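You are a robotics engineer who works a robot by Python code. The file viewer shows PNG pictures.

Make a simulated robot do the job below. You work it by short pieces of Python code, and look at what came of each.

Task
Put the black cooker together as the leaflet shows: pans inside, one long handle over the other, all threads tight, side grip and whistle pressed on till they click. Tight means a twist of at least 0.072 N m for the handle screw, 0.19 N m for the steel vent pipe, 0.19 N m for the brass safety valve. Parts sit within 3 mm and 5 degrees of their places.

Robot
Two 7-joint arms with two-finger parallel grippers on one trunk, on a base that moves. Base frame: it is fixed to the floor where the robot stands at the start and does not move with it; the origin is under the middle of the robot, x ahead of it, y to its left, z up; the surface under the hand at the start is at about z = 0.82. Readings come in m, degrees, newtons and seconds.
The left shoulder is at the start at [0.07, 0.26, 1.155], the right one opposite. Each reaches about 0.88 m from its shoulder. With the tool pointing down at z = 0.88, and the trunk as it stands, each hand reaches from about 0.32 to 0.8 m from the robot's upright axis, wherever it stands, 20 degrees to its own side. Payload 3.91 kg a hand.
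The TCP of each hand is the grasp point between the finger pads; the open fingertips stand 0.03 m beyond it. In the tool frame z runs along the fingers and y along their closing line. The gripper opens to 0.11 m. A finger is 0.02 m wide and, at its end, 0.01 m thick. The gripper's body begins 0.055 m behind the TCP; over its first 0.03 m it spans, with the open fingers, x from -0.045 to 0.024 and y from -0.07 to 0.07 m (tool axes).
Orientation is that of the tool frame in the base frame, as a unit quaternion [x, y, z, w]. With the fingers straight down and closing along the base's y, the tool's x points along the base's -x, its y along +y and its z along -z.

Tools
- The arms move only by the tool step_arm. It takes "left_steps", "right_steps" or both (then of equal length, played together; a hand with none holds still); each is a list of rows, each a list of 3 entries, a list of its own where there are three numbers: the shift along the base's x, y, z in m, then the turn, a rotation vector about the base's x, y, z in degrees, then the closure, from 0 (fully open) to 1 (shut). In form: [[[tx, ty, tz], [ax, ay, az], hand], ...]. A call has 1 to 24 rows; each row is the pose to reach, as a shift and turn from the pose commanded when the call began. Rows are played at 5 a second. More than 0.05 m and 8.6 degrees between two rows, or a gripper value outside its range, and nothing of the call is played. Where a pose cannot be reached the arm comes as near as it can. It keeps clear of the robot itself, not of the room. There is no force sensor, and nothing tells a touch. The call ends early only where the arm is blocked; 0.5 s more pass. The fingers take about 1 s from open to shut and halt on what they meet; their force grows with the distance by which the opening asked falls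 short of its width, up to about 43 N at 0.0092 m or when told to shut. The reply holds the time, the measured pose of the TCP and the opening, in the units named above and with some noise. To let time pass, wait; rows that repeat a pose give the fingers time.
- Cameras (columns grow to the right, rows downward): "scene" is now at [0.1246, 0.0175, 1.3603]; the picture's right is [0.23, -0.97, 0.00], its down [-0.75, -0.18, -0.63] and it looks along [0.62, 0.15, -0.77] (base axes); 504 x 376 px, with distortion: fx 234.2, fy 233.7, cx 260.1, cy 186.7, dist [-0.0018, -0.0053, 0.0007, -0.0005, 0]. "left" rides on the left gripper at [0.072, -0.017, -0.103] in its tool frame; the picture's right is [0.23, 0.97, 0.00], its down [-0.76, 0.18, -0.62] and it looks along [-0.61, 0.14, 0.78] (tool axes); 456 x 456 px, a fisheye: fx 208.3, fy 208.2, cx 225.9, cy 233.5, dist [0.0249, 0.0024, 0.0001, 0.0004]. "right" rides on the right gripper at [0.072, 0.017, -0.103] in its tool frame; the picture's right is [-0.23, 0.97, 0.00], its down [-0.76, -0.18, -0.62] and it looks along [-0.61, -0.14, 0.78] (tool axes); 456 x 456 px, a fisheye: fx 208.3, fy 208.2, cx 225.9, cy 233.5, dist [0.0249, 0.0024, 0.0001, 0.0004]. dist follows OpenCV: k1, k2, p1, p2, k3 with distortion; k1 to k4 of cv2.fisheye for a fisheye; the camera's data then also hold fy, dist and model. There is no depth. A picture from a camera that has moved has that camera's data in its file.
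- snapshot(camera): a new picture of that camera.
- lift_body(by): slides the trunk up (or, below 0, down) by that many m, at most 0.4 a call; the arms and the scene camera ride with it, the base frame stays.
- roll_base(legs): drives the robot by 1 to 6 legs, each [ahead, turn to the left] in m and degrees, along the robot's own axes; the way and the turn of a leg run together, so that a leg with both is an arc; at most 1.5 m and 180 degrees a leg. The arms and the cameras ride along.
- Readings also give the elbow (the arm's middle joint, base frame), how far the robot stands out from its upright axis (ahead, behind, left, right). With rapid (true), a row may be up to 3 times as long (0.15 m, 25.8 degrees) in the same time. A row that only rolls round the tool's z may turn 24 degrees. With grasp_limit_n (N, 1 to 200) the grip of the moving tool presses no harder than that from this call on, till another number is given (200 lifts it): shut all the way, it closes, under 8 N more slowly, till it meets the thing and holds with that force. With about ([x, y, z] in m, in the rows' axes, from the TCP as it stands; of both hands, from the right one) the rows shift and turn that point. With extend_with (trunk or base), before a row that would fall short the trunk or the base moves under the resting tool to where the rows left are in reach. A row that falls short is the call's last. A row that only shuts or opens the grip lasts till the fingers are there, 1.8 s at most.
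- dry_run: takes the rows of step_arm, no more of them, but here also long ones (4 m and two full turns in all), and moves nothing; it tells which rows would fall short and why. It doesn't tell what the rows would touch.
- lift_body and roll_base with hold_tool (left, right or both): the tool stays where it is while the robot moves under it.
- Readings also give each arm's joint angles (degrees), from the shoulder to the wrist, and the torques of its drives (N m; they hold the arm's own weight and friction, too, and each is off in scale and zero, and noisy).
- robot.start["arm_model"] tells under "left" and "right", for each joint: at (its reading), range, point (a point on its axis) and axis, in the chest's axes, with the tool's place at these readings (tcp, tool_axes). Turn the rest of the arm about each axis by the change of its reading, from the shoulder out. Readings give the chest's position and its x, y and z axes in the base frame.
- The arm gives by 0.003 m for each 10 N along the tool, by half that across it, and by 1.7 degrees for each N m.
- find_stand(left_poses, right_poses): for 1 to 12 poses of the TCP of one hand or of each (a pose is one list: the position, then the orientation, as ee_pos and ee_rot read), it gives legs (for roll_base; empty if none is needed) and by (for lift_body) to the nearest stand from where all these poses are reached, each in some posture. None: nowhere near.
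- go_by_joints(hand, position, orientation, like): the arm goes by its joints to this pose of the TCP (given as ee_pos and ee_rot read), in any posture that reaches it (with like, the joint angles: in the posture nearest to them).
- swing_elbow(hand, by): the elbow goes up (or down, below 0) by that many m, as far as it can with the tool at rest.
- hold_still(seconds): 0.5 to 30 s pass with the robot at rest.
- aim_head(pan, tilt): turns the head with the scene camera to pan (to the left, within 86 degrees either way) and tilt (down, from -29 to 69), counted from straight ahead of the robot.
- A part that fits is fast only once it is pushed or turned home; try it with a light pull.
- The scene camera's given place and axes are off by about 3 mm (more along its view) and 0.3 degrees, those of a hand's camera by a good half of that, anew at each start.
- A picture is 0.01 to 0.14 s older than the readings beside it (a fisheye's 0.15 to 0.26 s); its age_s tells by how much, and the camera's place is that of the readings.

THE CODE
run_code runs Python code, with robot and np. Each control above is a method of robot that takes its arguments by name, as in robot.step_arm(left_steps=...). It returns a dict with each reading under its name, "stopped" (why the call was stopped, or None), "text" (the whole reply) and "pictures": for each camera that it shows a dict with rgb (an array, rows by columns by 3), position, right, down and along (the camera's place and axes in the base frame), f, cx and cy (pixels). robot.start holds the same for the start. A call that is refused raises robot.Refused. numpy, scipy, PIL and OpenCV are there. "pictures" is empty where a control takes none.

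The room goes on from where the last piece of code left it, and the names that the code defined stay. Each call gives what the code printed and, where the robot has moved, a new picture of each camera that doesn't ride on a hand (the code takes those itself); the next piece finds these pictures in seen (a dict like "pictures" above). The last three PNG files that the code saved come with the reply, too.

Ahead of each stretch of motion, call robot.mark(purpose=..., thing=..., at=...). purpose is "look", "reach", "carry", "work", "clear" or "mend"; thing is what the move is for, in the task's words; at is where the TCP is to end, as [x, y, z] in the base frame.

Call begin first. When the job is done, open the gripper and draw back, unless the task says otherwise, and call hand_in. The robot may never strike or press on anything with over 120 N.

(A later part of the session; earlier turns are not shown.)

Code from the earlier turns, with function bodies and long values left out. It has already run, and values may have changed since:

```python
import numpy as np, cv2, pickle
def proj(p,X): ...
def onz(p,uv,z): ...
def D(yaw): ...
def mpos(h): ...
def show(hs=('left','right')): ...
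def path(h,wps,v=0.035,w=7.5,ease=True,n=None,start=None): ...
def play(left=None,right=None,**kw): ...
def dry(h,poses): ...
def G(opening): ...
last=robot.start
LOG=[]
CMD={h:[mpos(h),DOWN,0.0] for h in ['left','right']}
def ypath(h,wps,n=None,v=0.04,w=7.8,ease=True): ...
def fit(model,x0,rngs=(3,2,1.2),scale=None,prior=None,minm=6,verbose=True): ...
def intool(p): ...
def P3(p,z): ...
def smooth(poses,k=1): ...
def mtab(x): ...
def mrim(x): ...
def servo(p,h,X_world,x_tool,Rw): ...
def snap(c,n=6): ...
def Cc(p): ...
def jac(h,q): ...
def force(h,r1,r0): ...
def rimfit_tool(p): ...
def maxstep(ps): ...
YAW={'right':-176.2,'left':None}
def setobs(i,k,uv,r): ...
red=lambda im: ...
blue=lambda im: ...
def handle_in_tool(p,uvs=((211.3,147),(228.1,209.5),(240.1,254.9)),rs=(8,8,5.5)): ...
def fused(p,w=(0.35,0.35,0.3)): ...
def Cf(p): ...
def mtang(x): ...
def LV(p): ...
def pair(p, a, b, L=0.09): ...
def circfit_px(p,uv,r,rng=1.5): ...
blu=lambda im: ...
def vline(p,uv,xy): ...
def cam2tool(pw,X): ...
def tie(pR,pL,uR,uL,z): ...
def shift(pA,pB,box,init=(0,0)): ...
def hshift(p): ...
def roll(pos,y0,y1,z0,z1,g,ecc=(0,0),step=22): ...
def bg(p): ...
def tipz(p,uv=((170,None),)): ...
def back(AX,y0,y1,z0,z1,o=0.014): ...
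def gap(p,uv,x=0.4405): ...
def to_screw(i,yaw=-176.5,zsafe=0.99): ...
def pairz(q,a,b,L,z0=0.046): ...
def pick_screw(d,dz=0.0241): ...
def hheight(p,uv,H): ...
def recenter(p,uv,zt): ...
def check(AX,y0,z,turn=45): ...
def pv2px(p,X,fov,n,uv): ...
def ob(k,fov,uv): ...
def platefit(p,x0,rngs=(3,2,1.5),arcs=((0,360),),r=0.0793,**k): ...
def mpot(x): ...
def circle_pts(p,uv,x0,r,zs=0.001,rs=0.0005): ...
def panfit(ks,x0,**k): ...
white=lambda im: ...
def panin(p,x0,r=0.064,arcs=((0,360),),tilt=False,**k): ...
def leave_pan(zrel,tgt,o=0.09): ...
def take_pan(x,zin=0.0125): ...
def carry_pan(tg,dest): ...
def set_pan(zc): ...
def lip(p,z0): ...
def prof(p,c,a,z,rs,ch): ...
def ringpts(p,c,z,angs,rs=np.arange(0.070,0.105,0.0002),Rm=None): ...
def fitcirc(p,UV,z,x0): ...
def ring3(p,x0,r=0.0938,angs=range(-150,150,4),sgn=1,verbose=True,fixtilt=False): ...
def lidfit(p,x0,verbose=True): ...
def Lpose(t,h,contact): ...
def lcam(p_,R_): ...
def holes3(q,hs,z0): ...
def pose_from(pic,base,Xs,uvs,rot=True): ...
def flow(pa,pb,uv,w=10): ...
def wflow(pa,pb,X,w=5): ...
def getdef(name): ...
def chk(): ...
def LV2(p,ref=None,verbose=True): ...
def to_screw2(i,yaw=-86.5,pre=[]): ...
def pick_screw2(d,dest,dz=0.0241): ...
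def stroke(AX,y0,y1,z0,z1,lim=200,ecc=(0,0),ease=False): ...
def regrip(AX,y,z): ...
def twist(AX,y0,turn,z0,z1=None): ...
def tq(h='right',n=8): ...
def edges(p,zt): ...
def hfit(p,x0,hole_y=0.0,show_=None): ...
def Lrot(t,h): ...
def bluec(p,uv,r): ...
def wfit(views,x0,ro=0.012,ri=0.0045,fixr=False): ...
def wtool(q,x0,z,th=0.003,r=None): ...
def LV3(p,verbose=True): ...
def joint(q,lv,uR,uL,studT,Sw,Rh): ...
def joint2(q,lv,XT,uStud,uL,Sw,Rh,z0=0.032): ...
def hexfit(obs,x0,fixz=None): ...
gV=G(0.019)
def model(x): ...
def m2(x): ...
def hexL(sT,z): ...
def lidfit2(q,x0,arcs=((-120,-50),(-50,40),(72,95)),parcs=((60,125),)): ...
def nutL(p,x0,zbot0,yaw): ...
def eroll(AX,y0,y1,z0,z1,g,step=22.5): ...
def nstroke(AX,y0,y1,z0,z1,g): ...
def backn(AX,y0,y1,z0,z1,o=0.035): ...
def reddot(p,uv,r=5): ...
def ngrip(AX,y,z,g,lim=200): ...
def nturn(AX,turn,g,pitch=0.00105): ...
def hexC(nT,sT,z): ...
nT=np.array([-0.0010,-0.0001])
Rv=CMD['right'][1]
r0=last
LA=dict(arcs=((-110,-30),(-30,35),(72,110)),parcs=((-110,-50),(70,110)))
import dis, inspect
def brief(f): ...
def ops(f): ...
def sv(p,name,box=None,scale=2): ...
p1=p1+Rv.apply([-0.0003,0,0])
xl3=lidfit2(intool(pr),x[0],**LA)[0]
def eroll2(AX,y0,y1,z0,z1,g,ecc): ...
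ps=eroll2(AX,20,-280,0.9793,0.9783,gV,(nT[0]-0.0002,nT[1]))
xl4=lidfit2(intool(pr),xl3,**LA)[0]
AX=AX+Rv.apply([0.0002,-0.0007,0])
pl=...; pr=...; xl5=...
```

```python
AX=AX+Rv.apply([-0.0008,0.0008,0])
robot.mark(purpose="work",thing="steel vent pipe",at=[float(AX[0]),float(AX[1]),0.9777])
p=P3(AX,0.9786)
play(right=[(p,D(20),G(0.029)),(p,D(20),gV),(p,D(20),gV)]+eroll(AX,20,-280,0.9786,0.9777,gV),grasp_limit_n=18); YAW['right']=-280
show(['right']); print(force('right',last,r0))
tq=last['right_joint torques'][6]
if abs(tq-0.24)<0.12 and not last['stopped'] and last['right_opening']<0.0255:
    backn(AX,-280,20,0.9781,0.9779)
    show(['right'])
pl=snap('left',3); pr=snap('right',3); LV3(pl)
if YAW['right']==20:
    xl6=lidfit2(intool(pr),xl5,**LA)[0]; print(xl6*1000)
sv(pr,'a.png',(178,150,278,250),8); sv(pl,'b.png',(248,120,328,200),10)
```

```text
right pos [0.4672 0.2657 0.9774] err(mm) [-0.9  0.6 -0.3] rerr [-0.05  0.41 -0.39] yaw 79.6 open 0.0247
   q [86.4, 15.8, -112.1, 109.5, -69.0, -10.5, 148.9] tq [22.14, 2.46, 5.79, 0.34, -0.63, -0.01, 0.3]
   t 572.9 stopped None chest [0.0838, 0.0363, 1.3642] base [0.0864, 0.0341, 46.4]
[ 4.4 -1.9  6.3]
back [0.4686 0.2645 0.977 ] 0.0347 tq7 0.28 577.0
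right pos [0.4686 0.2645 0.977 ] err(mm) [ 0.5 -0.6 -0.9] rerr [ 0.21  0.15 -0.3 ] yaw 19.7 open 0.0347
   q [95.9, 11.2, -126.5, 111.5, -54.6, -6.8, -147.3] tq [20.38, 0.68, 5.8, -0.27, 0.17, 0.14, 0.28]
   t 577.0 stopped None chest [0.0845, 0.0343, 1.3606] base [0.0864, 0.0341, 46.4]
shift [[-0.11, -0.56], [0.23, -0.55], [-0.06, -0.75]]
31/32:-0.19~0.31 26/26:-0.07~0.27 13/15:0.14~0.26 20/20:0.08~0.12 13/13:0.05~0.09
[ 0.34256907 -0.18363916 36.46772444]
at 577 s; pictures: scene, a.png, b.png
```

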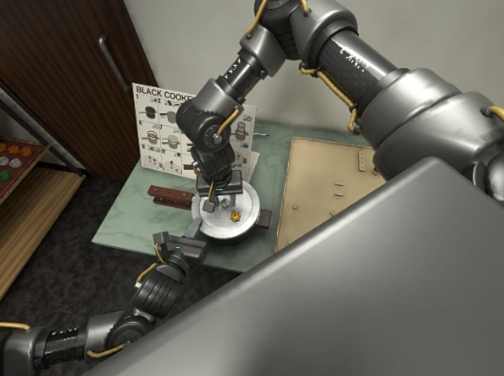

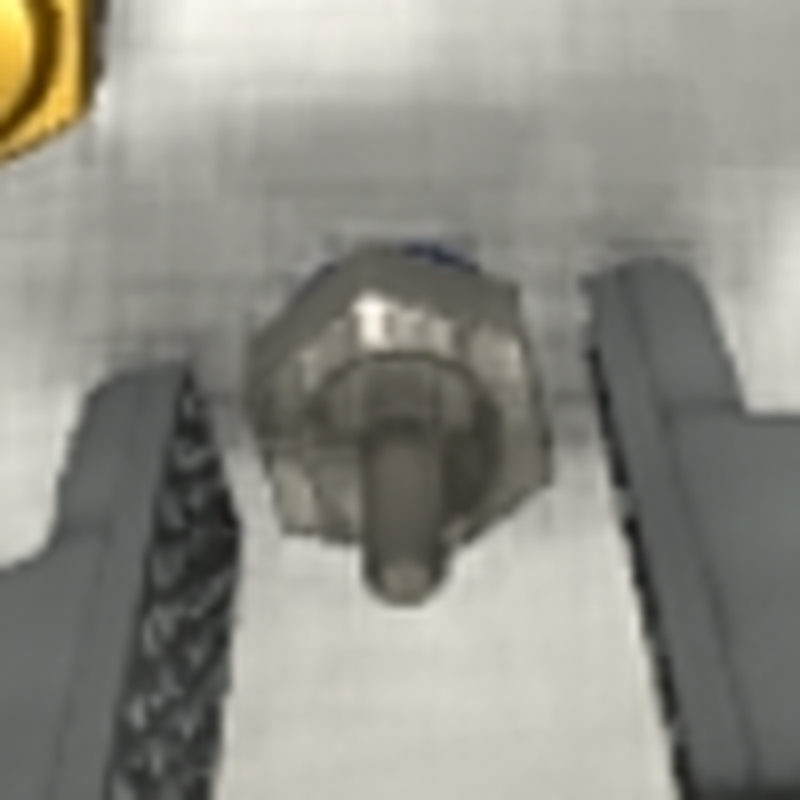

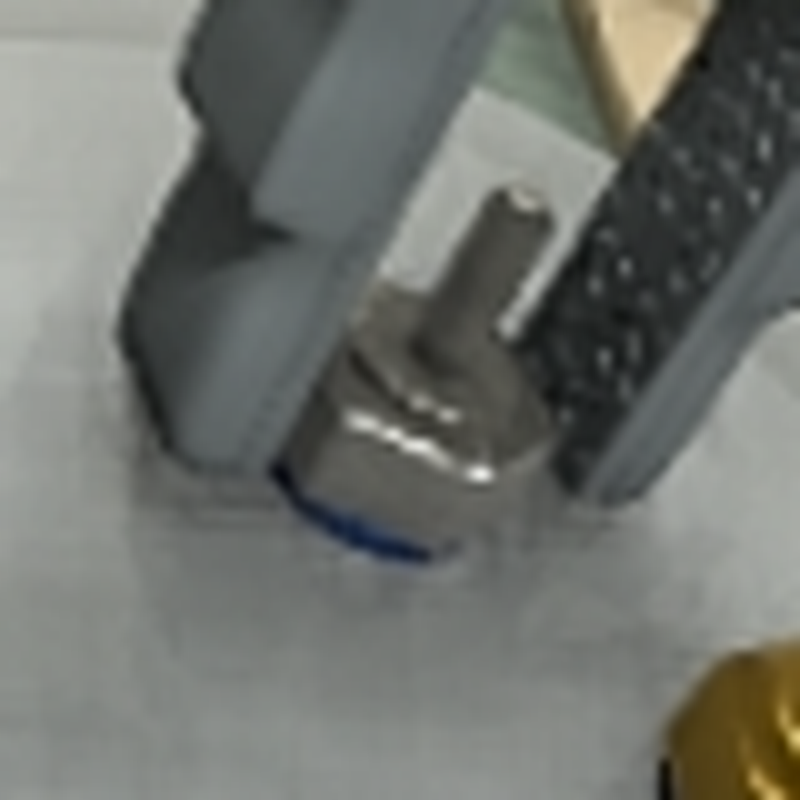

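```python
robot.mark(purpose="work",thing="steel vent pipe",at=[float(AX[0]),float(AX[1]),0.9770])
AX=AX+Rv.apply([0.0002,-0.0001,0])
ngrip(AX,20,0.9775,gV,lim=18)
print('grip',last['right_opening'],last['right_joint torques'])
for k in range(6):
    t=nturn(AX,(90 if k==0 else 40),gV)
    if t>0.24+0.17 or last['stopped'] or last['right_opening']>0.0258: break
pl=snap('left',3); pr=snap('right',3); LV3(pl)
sv(pr,'a.png',(178,150,278,250),8); sv(pl,'b.png',(248,120,328,200),10)
```

```text
grip 0.0243 [21.62, 2.12, 5.7, -0.36, -0.08, -0.15, 0.27]
yaw -70 err [-1.6 -1.8 -1.1] yaw err -0.53 0.0243 [21.92, 1.49, 7.37, -1.04, 0.25, -0.53, 0.23] None
yaw -110 err [-1.  -0.8 -0.6] yaw err -0.36 0.0243 [22.35, 2.27, 7.1, -1.51, -0.12, -0.69, 0.25] None
yaw -150 err [-1.5 -0.4 -0.7] yaw err 0.13 0.0243 [22.63, 2.97, 6.58, -1.39, -0.9, -0.98, 0.33] None
yaw -190 err [ 1.1 -0.7  0.3] yaw err -0.33 0.0276 [20.68, 0.63, 6.69, 0.88, 0.34, 0.15, 0.46] None
shift [[-0.17, -0.68], [0.24, -0.63], [-0.08, -0.78]]
at 583 s; pictures: scene, a.png, b.png
```

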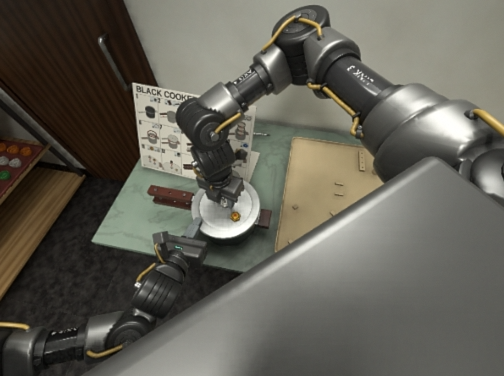

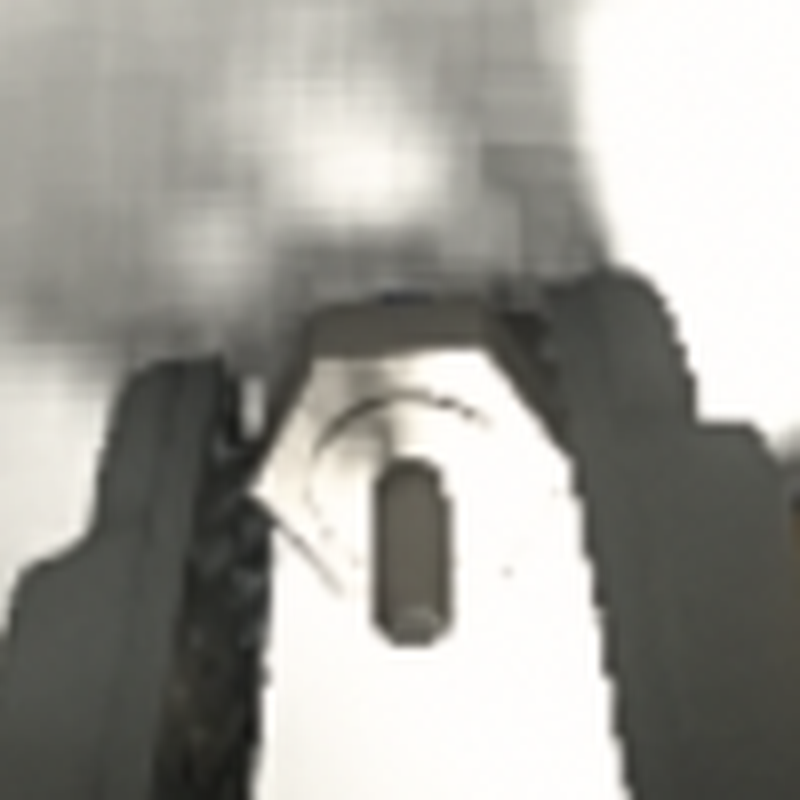

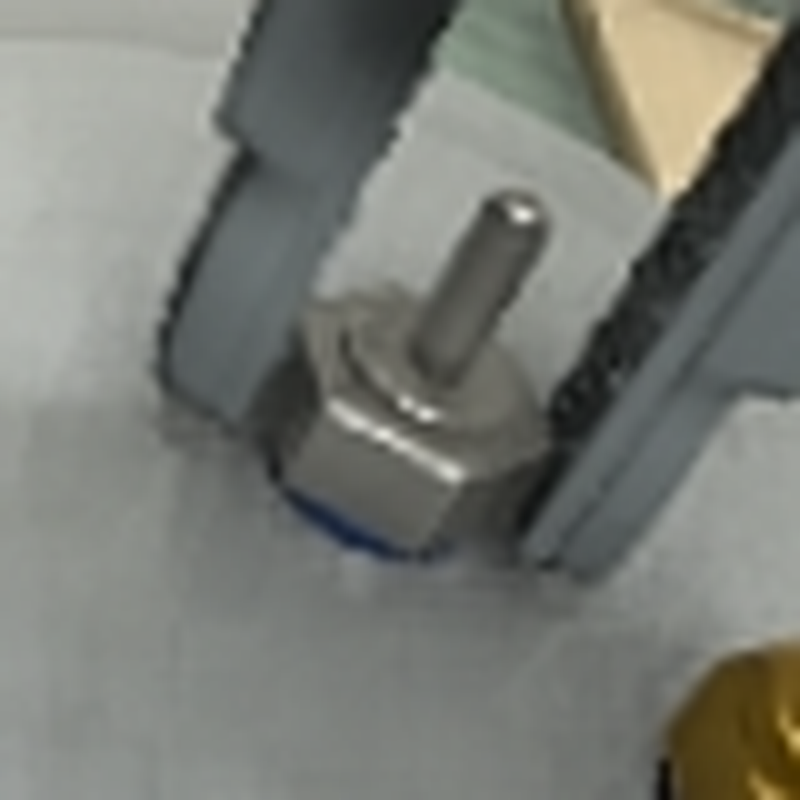

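```python
q=intool(pr)
pts=[(255,490),(315,360),(485,345),(575,460)]
W=np.array([onz(q,178+u/8-0.5,150+v/8-0.5,0.0215) for u,v in pts]) if 'u' in inspect.signature(onz).parameters or len(inspect.signature(onz).parameters)==4 else np.array([onz(q,(178+u/8-0.5,150+v/8-0.5),0.0215) for u,v in pts])
print(W*1000)
from scipy.optimize import least_squares
def res(x):
    out=[]
    for i,w in enumerate(W):
        a=np.radians(x[2]+60*i); out+=list(w[:2]-x[:2]-0.01443*np.array([np.cos(a),np.sin(a)]))
    return np.array(out)*1000
s=min((least_squares(res,[0,0,a],x_scale=[1e-3,1e-3,10]) for a in (-90,90,0,180)),key=lambda s:s.cost); print(s.x,s.cost)
print([robot.hold_still.__doc__] if 0 else '')
```

```text
[[ -2.01558039 -14.19290135  21.5       ]
 [  9.56541847  -5.57152298  21.5       ]
 [  7.63901763   8.95415866  21.5       ]
 [ -5.52448752  14.55851396  21.5       ]]
[-3.78504759e-03  1.70227016e-04 -8.29505719e+01] 0.020565403206490064
at 583 s; pictures: none, as the robot has not moved
```

```python
robot.mark(purpose="work",thing="steel vent pipe",at=[float(AX[0]),float(AX[1]),float(CMD['right'][0][2])])
z=CMD['right'][0][2]; p=CMD['right'][0].copy()
play(right=[(p,D(-190),1.0),(p,D(-191.5),1.0),(p,D(-193.5),1.0),(p,D(-195),1.0)],grasp_limit_n=32); YAW['right']=-195
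show(['right'])
tqs=[]
for i in range(6):
    r=robot.snapshot(camera='left')
    if 'right_joint torques' in r: tqs.append(r['right_joint torques'][6])
print(tqs)
pl=snap('left',3); pr=snap('right',3); LV3(pl)
sv(pr,'a.png',(178,150,278,250),8); sv(pl,'b.png',(248,120,328,200),10)
```

```text
right pos [0.4672 0.2636 0.9775] err(mm) [-0.7 -1.3  0.6] rerr [ 0.07 -0.36  0.64] yaw 165.6 open 0.0279
   q [86.6, 15.8, -111.7, 110.3, -70.0, -11.0, 64.0] tq [20.39, 0.62, 6.85, 0.17, 0.1, 0.19, 0.5]
   t 584.7 stopped None chest [0.0837, 0.0349, 1.3602] base [0.0864, 0.0341, 46.4]
[]
shift [[-0.14, -0.5], [0.3, -0.56], [-0.04, -0.65]]
at 585 s; pictures: scene, a.png, b.png
```

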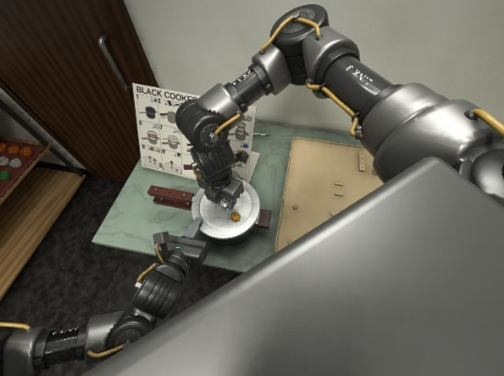

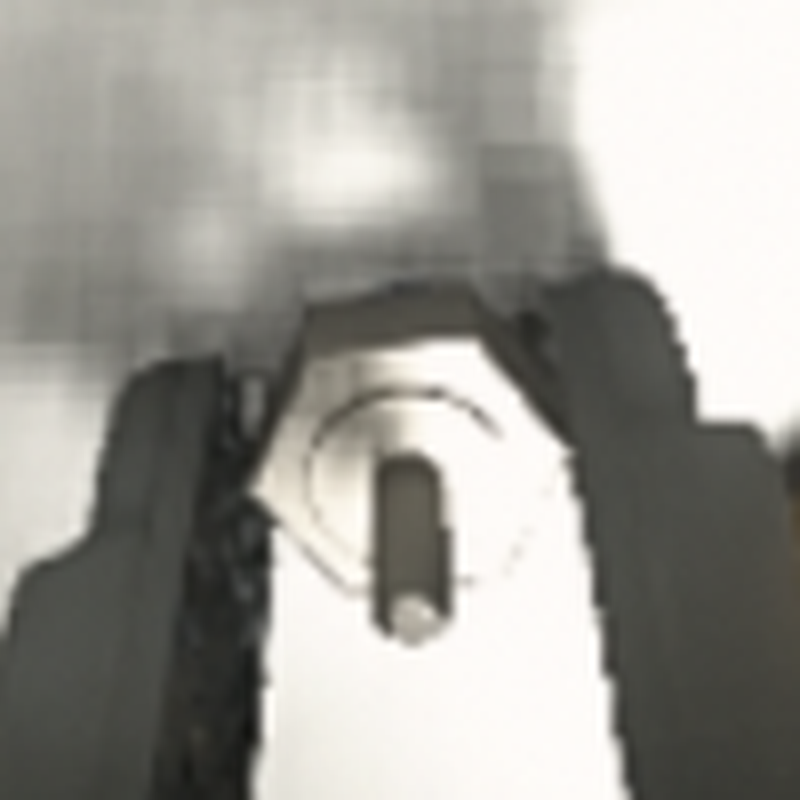

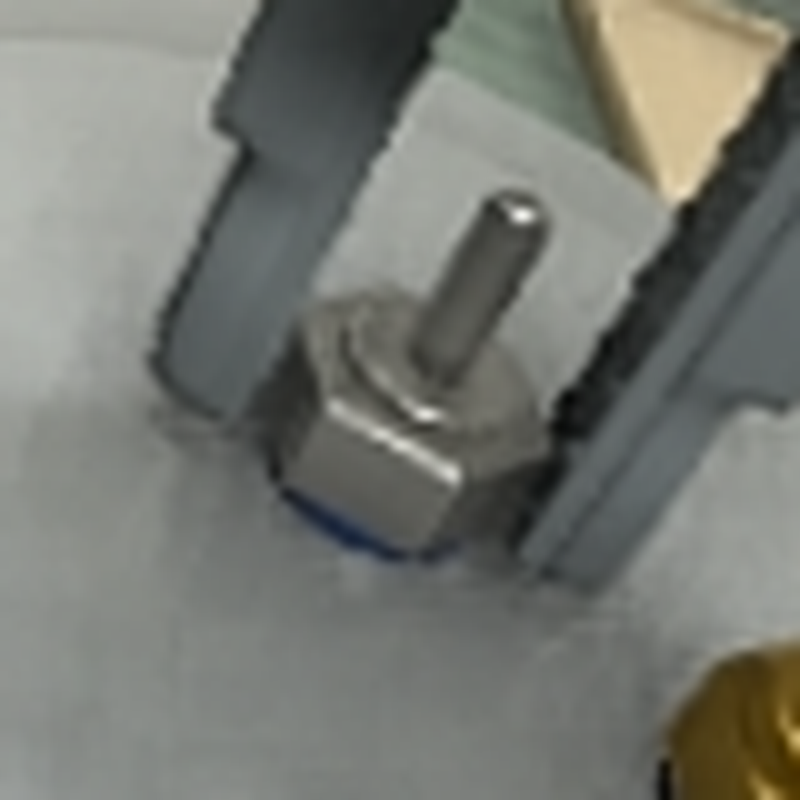

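```python
print(len(LOG))
for i,r in enumerate(LOG):
    try:
        o=r['right_opening']
    except Exception as e:
        continue
    if 0.004<o<0.0125:
        print(i,r['clock'],np.round(r['right_ee_pos'],4) if 'right_ee_pos' in r else '',o,'J7',r['right_joint angles'][6],'tq',r['right_joint torques'][6])
```

```text
219
19 55.3 [ 0.7965 -0.1569  0.8705] 0.008 J7 -39.7 tq 0.24
20 56.7 [ 0.7963 -0.1568  0.9177] 0.008 J7 -47.5 tq 0.27
21 61.9 [0.4511 0.4772 0.9618] 0.008 J7 -153.8 tq 0.21
22 63.5 [0.4512 0.4781 0.9395] 0.008 J7 -154.8 tq 0.22
23 64.1 [0.4516 0.4776 0.938 ] 0.008 J7 -154.9 tq 0.23
24 66.5 [0.4498 0.4779 0.9371] 0.008 J7 -4.8 tq 0.27
26 73.8 [0.4506 0.4786 0.9366] 0.0083 J7 141.7 tq 0.21
28 82.5 [0.4522 0.4791 0.9374] 0.0079 J7 148.5 tq 0.24
30 91.6 [0.4514 0.4787 0.9373] 0.0077 J7 146.6 tq 0.2
32 100.6 [0.4519 0.4781 0.9367] 0.0077 J7 147.1 tq 0.27
34 109.9 [0.4506 0.4791 0.9362] 0.0077 J7 146.6 tq 0.32
35 110.6 [0.4507 0.4789 0.9362] 0.0077 J7 156.9 tq 0.31
36 111.4 [0.4508 0.479  0.9362] 0.0077 J7 163.5 tq 0.26
38 115.9 [0.4508 0.4776 0.9357] 0.0077 J7 -19.1 tq 0.39
39 116.4 [0.4508 0.4776 0.9357] 0.0077 J7 -16.5 tq 0.34
40 117.0 [0.4507 0.4777 0.9357] 0.0077 J7 -10.8 tq 0.26
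41 117.5 [0.4498 0.4781 0.9363] 0.0074 J7 -9.7 tq 0.27
42 117.9 [0.4498 0.478  0.9363] 0.0074 J7 -8.9 tq 0.26
44 121.5 [0.4503 0.4783 0.9354] 0.0077 J7 11.3 tq 0.35
46 129.3 [ 0.8204 -0.1556  0.8699] 0.0077 J7 -41.2 tq 0.26
47 130.7 [ 0.8194 -0.1549  0.9176] 0.0077 J7 -49.7 tq 0.28
48 135.9 [0.4542 0.3868 0.9619] 0.0077 J7 -143.1 tq 0.26
49 137.6 [0.4564 0.3871 0.9386] 0.0078 J7 -144.7 tq 0.2
50 141.4 [0.4569 0.3874 0.9367] 0.0077 J7 172.8 tq 0.23
52 149.5 [0.4571 0.3883 0.9359] 0.0077 J7 172.2 tq 0.26
54 157.9 [0.4564 0.3895 0.9362] 0.0077 J7 171.4 tq 0.2
56 165.8 [0.4563 0.3883 0.9355] 0.0075 J7 166.4 tq 0.28
58 170.9 [0.456  0.3886 0.9355] 0.0077 J7 -132.0 tq 0.25
59 172.2 [0.4566 0.3886 0.9355] 0.0077 J7 -107.2 tq 0.27
60 175.5 [0.4566 0.3884 0.9355] 0.0076 J7 164.2 tq 0.39
62 180.4 [0.4564 0.3901 0.9363] 0.0081 J7 -133.4 tq 0.35
63 181.9 [0.4569 0.3902 0.9364] 0.0075 J7 -112.5 tq 0.33
64 183.4 [0.4581 0.3904 0.9364] 0.0077 J7 -59.0 tq 0.39
93 288.1 [0.5054 0.0811 0.8643] 0.0094 J7 25.8 tq 0.23
94 290.0 [0.513  0.078  0.9041] 0.0094 J7 30.9 tq 0.22
95 293.2 [0.4607 0.3519 0.9739] 0.0094 J7 37.3 tq 0.27
96 294.2 [0.4614 0.3541 0.9631] 0.0094 J7 36.4 tq 0.17
100 301.4 [ 0.5275 -0.2168  0.8709] 0.0069 J7 52.7 tq 0.2
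101 302.7 [ 0.5276 -0.2144  0.9003] 0.0069 J7 54.5 tq 0.29
102 307.6 [0.4634 0.2633 0.9872] 0.0069 J7 48.3 tq 0.18
103 308.9 [0.4624 0.2645 0.9729] 0.0069 J7 46.3 tq 0.16
114 332.1 [ 0.8442 -0.1555  0.8694] 0.0081 J7 -133.1 tq 0.24
115 333.4 [ 0.8452 -0.1563  0.9181] 0.0081 J7 -139.2 tq 0.29
116 337.9 [0.4599 0.3878 1.0065] 0.0081 J7 -143.9 tq 0.28
117 339.8 [0.4595 0.3888 0.9833] 0.0081 J7 -145.1 tq 0.25
118 343.1 [0.4607 0.3889 0.9822] 0.0081 J7 162.0 tq 0.25
120 351.9 [0.4585 0.3891 0.9824] 0.0077 J7 162.3 tq 0.21
122 360.4 [0.459  0.3892 0.9824] 0.008 J7 161.3 tq 0.26
124 369.3 [0.459  0.3893 0.9824] 0.0077 J7 161.9 tq 0.22
126 375.0 [0.4585 0.389  0.9824] 0.0078 J7 -155.8 tq 0.24
127 376.7 [0.4596 0.3886 0.9809] 0.0076 J7 -56.8 tq 0.24
128 378.4 [0.4586 0.3881 0.9823] 0.0075 J7 51.4 tq 0.33
129 379.4 [0.4591 0.3886 0.9814] 0.0076 J7 95.8 tq 0.31
130 380.3 [0.4594 0.3882 0.9814] 0.0077 J7 121.1 tq 0.29
131 381.2 [0.4587 0.3891 0.9819] 0.0078 J7 141.0 tq 0.29
132 382.0 [0.4582 0.3886 0.9819] 0.0079 J7 160.1 tq 0.37
134 386.0 [0.4582 0.3878 0.9827] 0.0078 J7 6.3 tq 0.25
135 386.6 [0.4582 0.3878 0.9827] 0.0078 J7 7.5 tq 0.25
136 387.7 [0.4586 0.389  0.9826] 0.0073 J7 42.8 tq 0.3
138 390.0 [0.4606 0.3874 0.9823] 0.008 J7 5.8 tq 0.26
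139 392.0 [0.4609 0.3868 0.9823] 0.0075 J7 130.6 tq 0.38
140 394.1 [0.4582 0.3882 0.9815] 0.0123 J7 5.5 tq 0.23
142 400.6 [ 0.8685 -0.1544  0.87  ] 0.0079 J7 -134.6 tq 0.23
143 402.1 [ 0.8674 -0.1546  0.9171] 0.0079 J7 -140.4 tq 0.26
144 407.5 [0.456  0.4775 1.007 ] 0.0079 J7 -154.1 tq 0.21
145 408.5 [0.4582 0.479  0.9971] 0.0079 J7 -155.0 tq 0.27
146 410.1 [0.4568 0.4796 0.9863] 0.0079 J7 -155.5 tq 0.27
147 411.5 [0.457  0.4776 0.9848] 0.0079 J7 -155.4 tq 0.27
148 415.2 [0.4571 0.4795 0.984 ] 0.0078 J7 149.4 tq 0.26
150 423.8 [0.4563 0.4788 0.9824] 0.0079 J7 161.7 tq 0.2
152 432.4 [0.4558 0.4786 0.9824] 0.0076 J7 161.6 tq 0.26
154 441.1 [0.4562 0.4789 0.9823] 0.0078 J7 161.2 tq 0.26
156 445.9 [0.457  0.4784 0.9807] 0.0077 J7 -159.6 tq 0.27
157 449.9 [0.4568 0.4782 0.9806] 0.0078 J7 161.9 tq 0.34
159 453.5 [0.457  0.4785 0.9807] 0.0075 J7 -24.3 tq 0.27
160 455.8 [0.4571 0.4782 0.9807] 0.0077 J7 95.5 tq 0.3
162 459.0 [0.4569 0.4782 0.9806] 0.0075 J7 -26.4 tq 0.24
163 460.1 [0.4568 0.4783 0.9807] 0.0075 J7 9.3 tq 0.3
at 585 s; pictures: none, as the robot has not moved
```

```python
ps_=snap('scene',4)
sv(ps_,'a.png',(120,70,400,290),4)
print(robot.start['pictures'].keys())
sv(robot.start['pictures']['scene'],'b.png',None,2.4)
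pl=snap('left',6)
sv(pl,'c.png',(60,0,300,130),5)
```

```text
dict_keys(['scene', 'right', 'left'])
at 585 s; pictures: a.png, b.png, c.png
```

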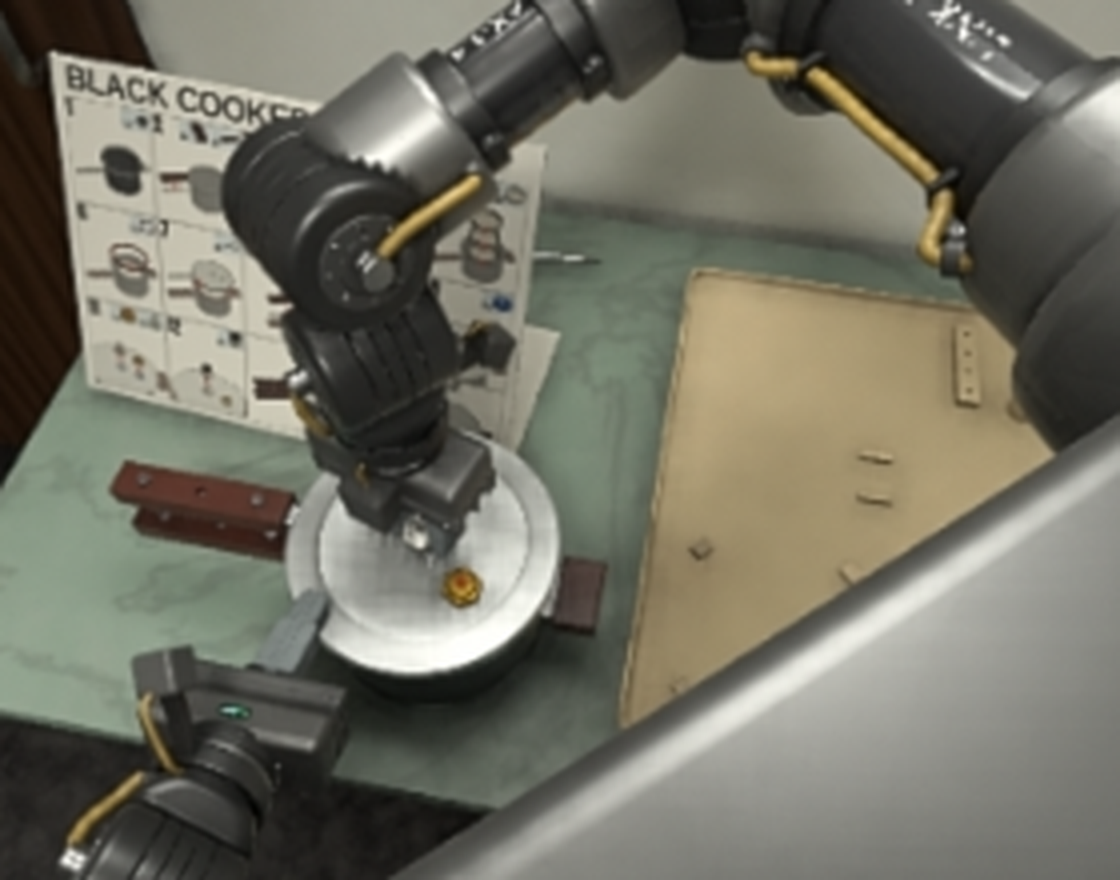

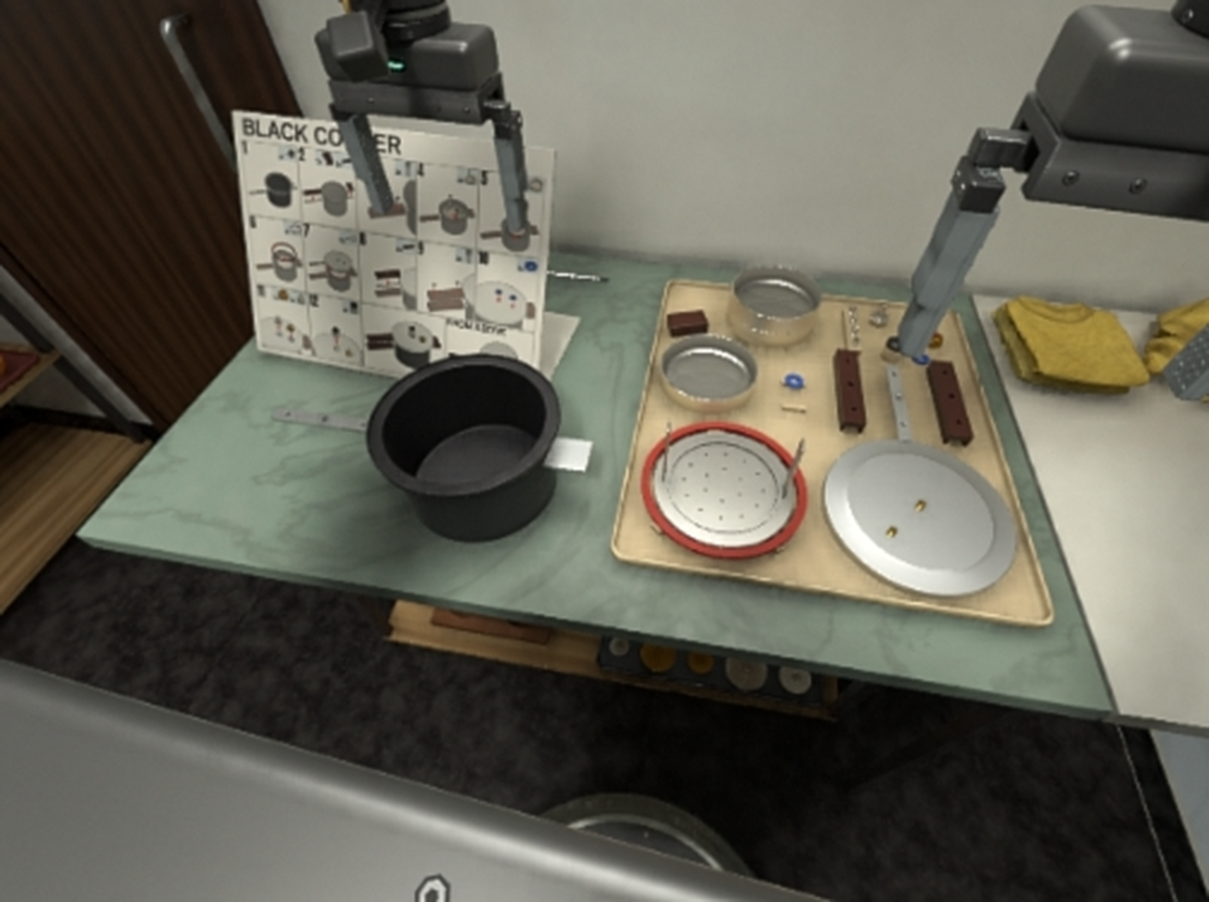

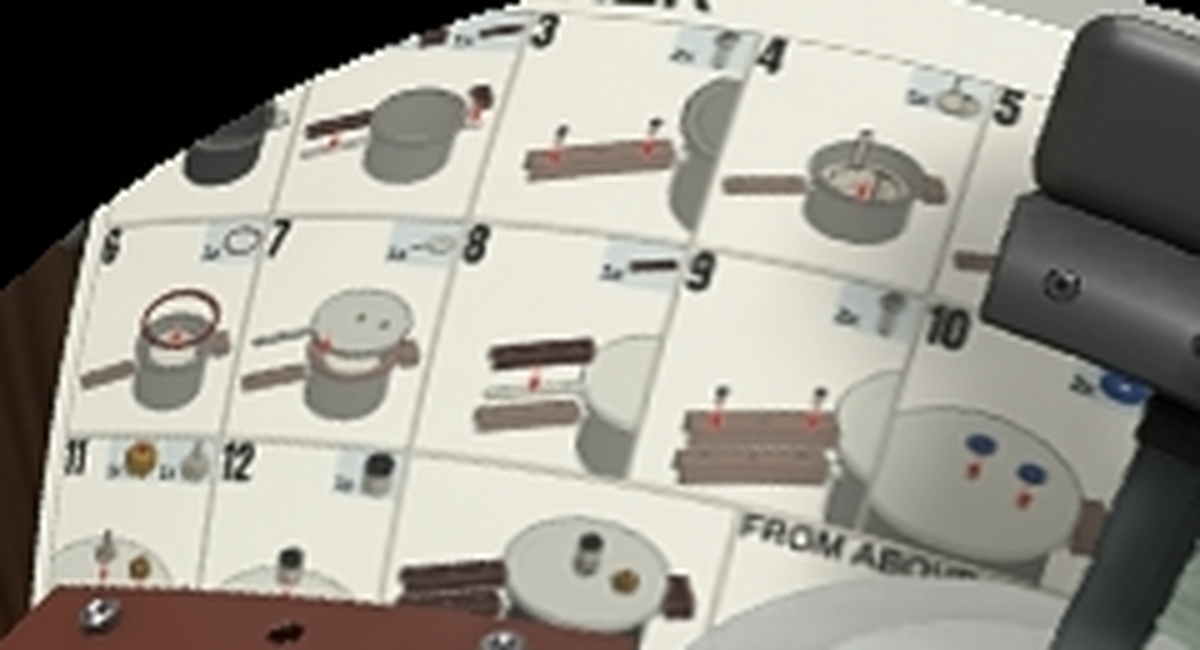

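```python
print(getdef('ypath')); print(getdef('path')); print(getdef('smooth'))
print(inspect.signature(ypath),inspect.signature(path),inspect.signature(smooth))
for n in ('ypath','smooth'): 
    print(n, globals()[n].__doc__)
```

```text
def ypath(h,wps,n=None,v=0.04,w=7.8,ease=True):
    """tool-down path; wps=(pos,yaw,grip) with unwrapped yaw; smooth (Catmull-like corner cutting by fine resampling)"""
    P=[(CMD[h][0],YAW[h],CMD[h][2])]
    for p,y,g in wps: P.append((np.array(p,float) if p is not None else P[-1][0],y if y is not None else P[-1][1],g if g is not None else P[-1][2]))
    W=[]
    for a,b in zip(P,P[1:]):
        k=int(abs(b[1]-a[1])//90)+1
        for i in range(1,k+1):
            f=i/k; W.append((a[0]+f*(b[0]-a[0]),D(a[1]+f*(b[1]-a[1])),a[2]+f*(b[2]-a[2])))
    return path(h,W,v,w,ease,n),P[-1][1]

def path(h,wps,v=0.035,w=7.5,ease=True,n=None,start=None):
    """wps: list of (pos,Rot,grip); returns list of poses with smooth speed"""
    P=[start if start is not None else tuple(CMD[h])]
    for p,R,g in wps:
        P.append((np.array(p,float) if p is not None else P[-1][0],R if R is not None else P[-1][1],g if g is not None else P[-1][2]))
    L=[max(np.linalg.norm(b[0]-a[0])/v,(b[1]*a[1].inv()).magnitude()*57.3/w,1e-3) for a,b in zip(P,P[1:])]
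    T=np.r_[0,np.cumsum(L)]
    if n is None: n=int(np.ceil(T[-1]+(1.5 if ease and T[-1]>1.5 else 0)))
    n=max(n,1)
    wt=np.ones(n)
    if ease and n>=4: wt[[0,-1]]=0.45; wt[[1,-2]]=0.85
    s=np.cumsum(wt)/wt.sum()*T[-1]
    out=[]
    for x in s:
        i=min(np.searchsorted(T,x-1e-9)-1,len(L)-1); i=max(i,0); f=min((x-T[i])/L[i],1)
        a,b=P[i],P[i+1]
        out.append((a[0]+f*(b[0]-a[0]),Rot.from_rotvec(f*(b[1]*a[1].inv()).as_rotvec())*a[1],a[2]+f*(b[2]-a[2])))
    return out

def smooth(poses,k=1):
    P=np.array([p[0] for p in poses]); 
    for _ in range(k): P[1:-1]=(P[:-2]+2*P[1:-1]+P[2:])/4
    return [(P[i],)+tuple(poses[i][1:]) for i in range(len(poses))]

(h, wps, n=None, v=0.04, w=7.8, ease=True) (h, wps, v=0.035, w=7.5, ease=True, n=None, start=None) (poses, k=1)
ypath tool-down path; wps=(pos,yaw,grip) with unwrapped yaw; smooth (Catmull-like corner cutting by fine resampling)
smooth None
at 585 s; pictures: none, as the robot has not moved
```

```python
WH=np.array([0.792,-0.2087,0.8564])
p=CMD['right'][0].copy(); g=G(0.044)
first=[(p,D(-195),G(0.038)),(P3(p,0.982),D(-195),g),(P3(p,0.997),D(-195),g)]
sv_=list(CMD['right']); CMD['right']=list(first[-1])
ps,y=ypath('right',[(P3(p,1.022),-195,g),(P3(p+[0.03,-0.03,0],1.03),-196,g),((0.58,0.11,1.01),-200,g),((0.74,-0.10,0.965),-210,g),(P3(WH,0.925),-215,g),(P3(WH,0.905),-215,g)],v=0.04)
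CMD['right']=sv_
ps=first+smooth(ps,1)
print(len(ps),maxstep(ps),dry('right',ps))
print(np.array([q[0] for q in ps]).round(3))
```

```text
21 (np.float64(0.038), 1.5) every row is in reach
[[ 0.468  0.265  0.977]
 [ 0.468  0.265  0.982]
 [ 0.468  0.265  0.997]
 [ 0.468  0.265  1.014]
 [ 0.487  0.245  1.024]
 [ 0.508  0.218  1.026]
 [ 0.529  0.187  1.022]
 [ 0.55   0.155  1.017]
 [ 0.571  0.124  1.012]
 [ 0.593  0.093  1.006]
 [ 0.616  0.063  1.   ]
 [ 0.638  0.033  0.994]
 [ 0.661  0.003  0.987]
 [ 0.684 -0.027  0.981]
 [ 0.707 -0.057  0.974]
 [ 0.729 -0.087  0.967]
 [ 0.748 -0.118  0.958]
 [ 0.764 -0.151  0.946]
 [ 0.779 -0.182  0.934]
 [ 0.789 -0.202  0.921]
 [ 0.792 -0.209  0.905]]
at 585 s; pictures: scene
```

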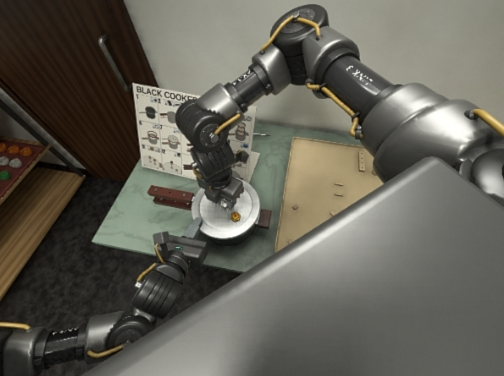

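```python
first=[(p,D(-195),G(0.038)),(P3(p,0.984),D(-195),g),(P3(p,1.003),D(-195),g),(P3(p+[0.001,-0.001,0],1.022),D(-195),g),(P3(p+[0.009,-0.010,0],1.031),D(-195.3),g)]
ps2=first+[(P3(p+[0.023,-0.026,0],1.032),D(-195.7),g),(np.array([0.510,0.214,1.029]),D(-196.5),g)]+ps[6:-1]+[(P3(WH,0.909),D(-215),g),(P3(WH,0.905),D(-215),g)]
print(len(ps2),maxstep(ps2))
d=dry('right',ps2); print(d)
if 'every row' in d:
    robot.mark(purpose="clear",thing="steel vent pipe",at=[float(v) for v in ps2[4][0]]) if 0 else None
    robot.mark(purpose="reach",thing="whistle",at=[0.792,-0.2087,0.863])
    play(right=ps2,grasp_limit_n=200); YAW['right']=-215
    show(['right'])
    pr=snap('right',4); pl=snap('left',3); LV3(pl)
    sv(pr,'a.png'); sv(pr,'b.png',(178,130,278,230),8); sv(pl,'c.png',(228,100,368,240),6)
```

```text
23 (np.float64(0.038), 1.5)
every row is in reach
right pos [ 0.7919 -0.2087  0.9041] err(mm) [-0.1  0.  -0.9] rerr [ 0.15 -0.29 -0.02] yaw 145.0 open 0.0439
   q [78.5, 81.8, -123.1, 80.2, -45.5, 5.1, -7.6] tq [9.77, 5.81, 5.07, -1.34, 0.12, 0.06, 0.27]
   t 590.3 stopped None chest [0.0845, 0.0356, 1.3623] base [0.0864, 0.0341, 46.4]
shift [[-0.22, -0.64], [0.13, -0.64], [-0.43, -0.7]]
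at 590 s; pictures: scene, a.png, b.png, c.png
```

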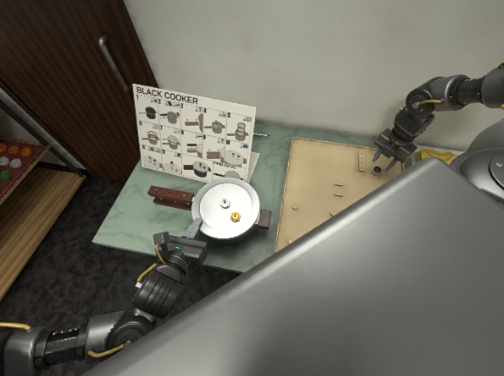

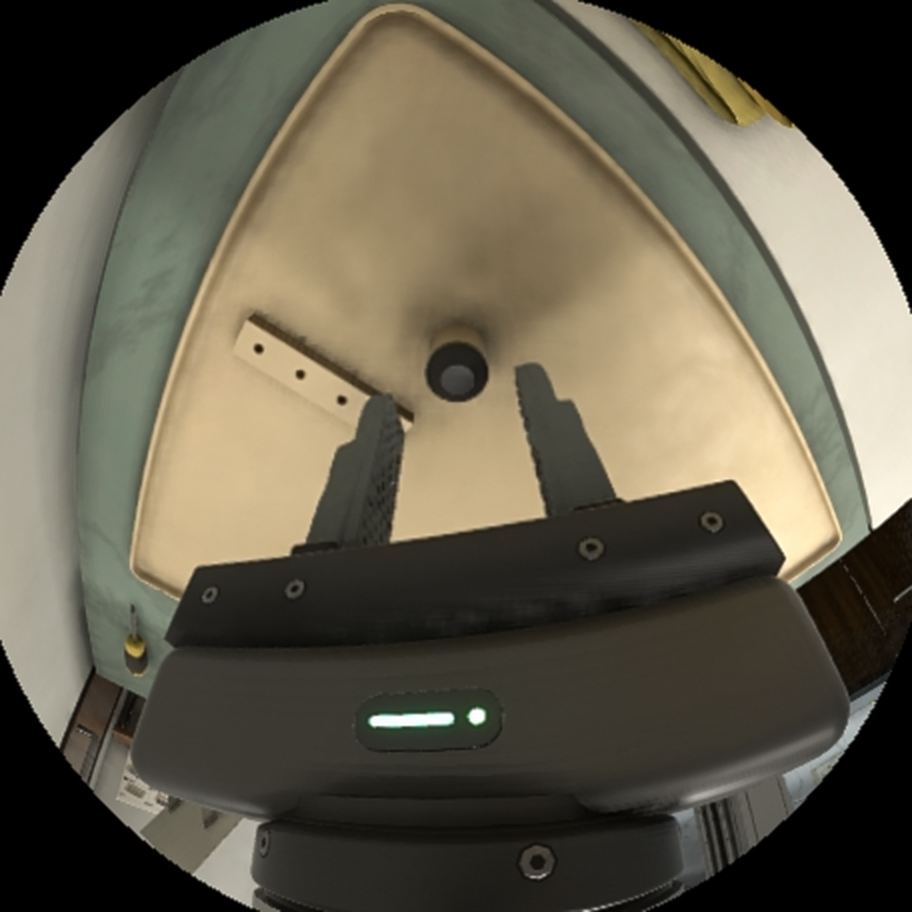

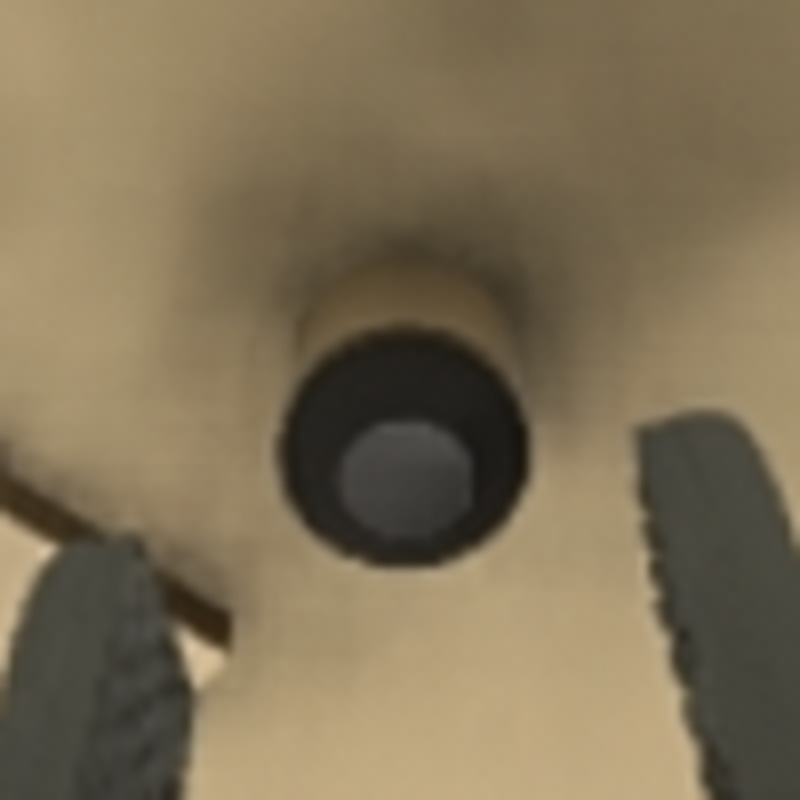

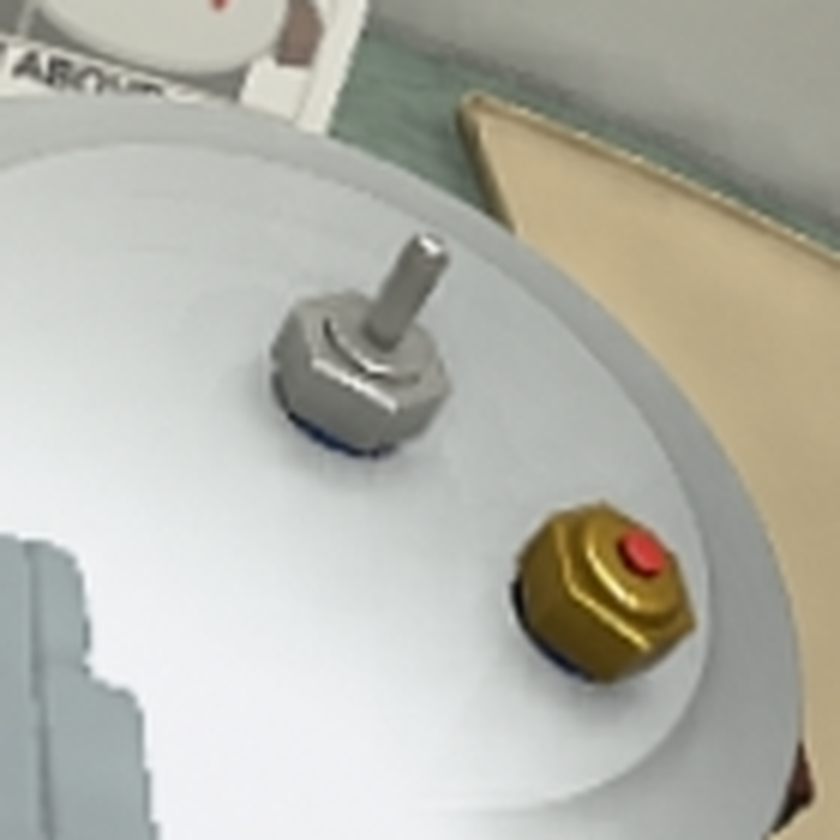

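```python
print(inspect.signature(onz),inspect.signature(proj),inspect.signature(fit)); print(getdef('fit')); print(getdef('arc')); print(getdef('circ'))
q=intool(pr); qW=q
def px(u,v,box=(178,130),s=8): return (box[0]+u/s-0.5,box[1]+v/s-0.5)
def oz(q,uv,z):
    return onz(q,uv[0],uv[1],z) if len(inspect.signature(onz).parameters)==4 else onz(q,uv,z)
zt=mpos('right')[2]-0.8564; zb=mpos('right')[2]-0.826
print('top',[ (oz(q,px(*a),zt)*1000).round(1) for a in [(406,480),(338,480),(474,480),(406,420),(406,540)]])
for dz in (0.004,0.006,0.008,0.01):
    W=np.array([oz(q,px(*a),zt+dz) for a in [(279,450),(531,447),(405,326),(405,568)]])*1000
    print(dz,W.mean(0).round(1),np.linalg.norm(W[0]-W[1]).round(1),np.linalg.norm(W[2]-W[3]).round(1))
print('base',[ (oz(q,px(*a),zb)*1000).round(1) for a in [(408,260),(300,345),(515,345)]])
```

```text
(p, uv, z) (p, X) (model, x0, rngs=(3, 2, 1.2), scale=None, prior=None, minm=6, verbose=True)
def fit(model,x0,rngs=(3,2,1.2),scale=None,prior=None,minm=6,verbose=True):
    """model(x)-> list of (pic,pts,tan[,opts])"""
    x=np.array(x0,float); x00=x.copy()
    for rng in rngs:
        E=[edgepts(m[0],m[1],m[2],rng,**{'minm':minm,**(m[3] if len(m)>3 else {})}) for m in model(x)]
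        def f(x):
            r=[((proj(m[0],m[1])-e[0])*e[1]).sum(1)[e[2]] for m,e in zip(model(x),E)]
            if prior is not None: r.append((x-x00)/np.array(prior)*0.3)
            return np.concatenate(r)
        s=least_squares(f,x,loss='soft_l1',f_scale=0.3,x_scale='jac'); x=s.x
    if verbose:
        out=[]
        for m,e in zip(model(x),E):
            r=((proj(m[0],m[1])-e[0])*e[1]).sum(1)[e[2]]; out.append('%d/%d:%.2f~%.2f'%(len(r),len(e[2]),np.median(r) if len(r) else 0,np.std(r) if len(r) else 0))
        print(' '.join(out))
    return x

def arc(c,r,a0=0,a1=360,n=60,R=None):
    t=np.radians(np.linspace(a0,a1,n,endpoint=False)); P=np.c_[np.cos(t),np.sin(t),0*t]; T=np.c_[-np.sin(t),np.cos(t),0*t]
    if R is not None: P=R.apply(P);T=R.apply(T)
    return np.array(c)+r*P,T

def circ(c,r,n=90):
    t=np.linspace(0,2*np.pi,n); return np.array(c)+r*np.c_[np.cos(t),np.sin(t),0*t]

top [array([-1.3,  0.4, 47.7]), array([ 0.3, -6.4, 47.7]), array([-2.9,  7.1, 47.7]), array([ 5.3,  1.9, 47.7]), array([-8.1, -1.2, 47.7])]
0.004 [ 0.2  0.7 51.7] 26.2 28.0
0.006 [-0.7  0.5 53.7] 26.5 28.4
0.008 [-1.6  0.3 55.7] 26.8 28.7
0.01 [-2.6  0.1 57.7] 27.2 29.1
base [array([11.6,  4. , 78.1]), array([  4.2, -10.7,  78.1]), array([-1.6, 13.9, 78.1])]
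at 590 s; pictures: none, as the robot has not moved
```

```python
Rw=D(-215)
pw=CMD['right'][0]+Rw.apply([-0.0012,0.0005,0])
robot.mark(purpose="reach",thing="whistle",at=[float(pw[0]),float(pw[1]),0.863])
g=G(0.039)
play(right=[(P3(pw,0.897),Rw,g),(P3(pw,0.881),Rw,g),(P3(pw,0.868),Rw,g),(P3(pw,0.863),Rw,G(0.036)),(P3(pw,0.863),Rw,G(0.029)),(P3(pw,0.863),Rw,G(0.021)),(P3(pw,0.863),Rw,G(0.015)),(P3(pw,0.863),Rw,G(0.015))])
show(['right']); rW0=last
pr=snap('right',4); qG=intool(pr)
sv(pr,'b.png',(178,160,278,260),8)
```

```text
right pos [ 0.7905 -0.2085  0.8623] err(mm) [-0.2 -0.1 -0.7] rerr [ 0.    0.   -0.17] yaw 144.8 open 0.0252
   q [70.5, 76.9, -124.2, 75.3, -36.8, 7.3, -5.1] tq [9.64, 8.93, 4.13, -1.85, 0.25, 0.06, 0.18]
   t 592.7 stopped None chest [0.0845, 0.0356, 1.3622] base [0.0864, 0.0341, 46.4]
at 593 s; pictures: scene, b.png
```

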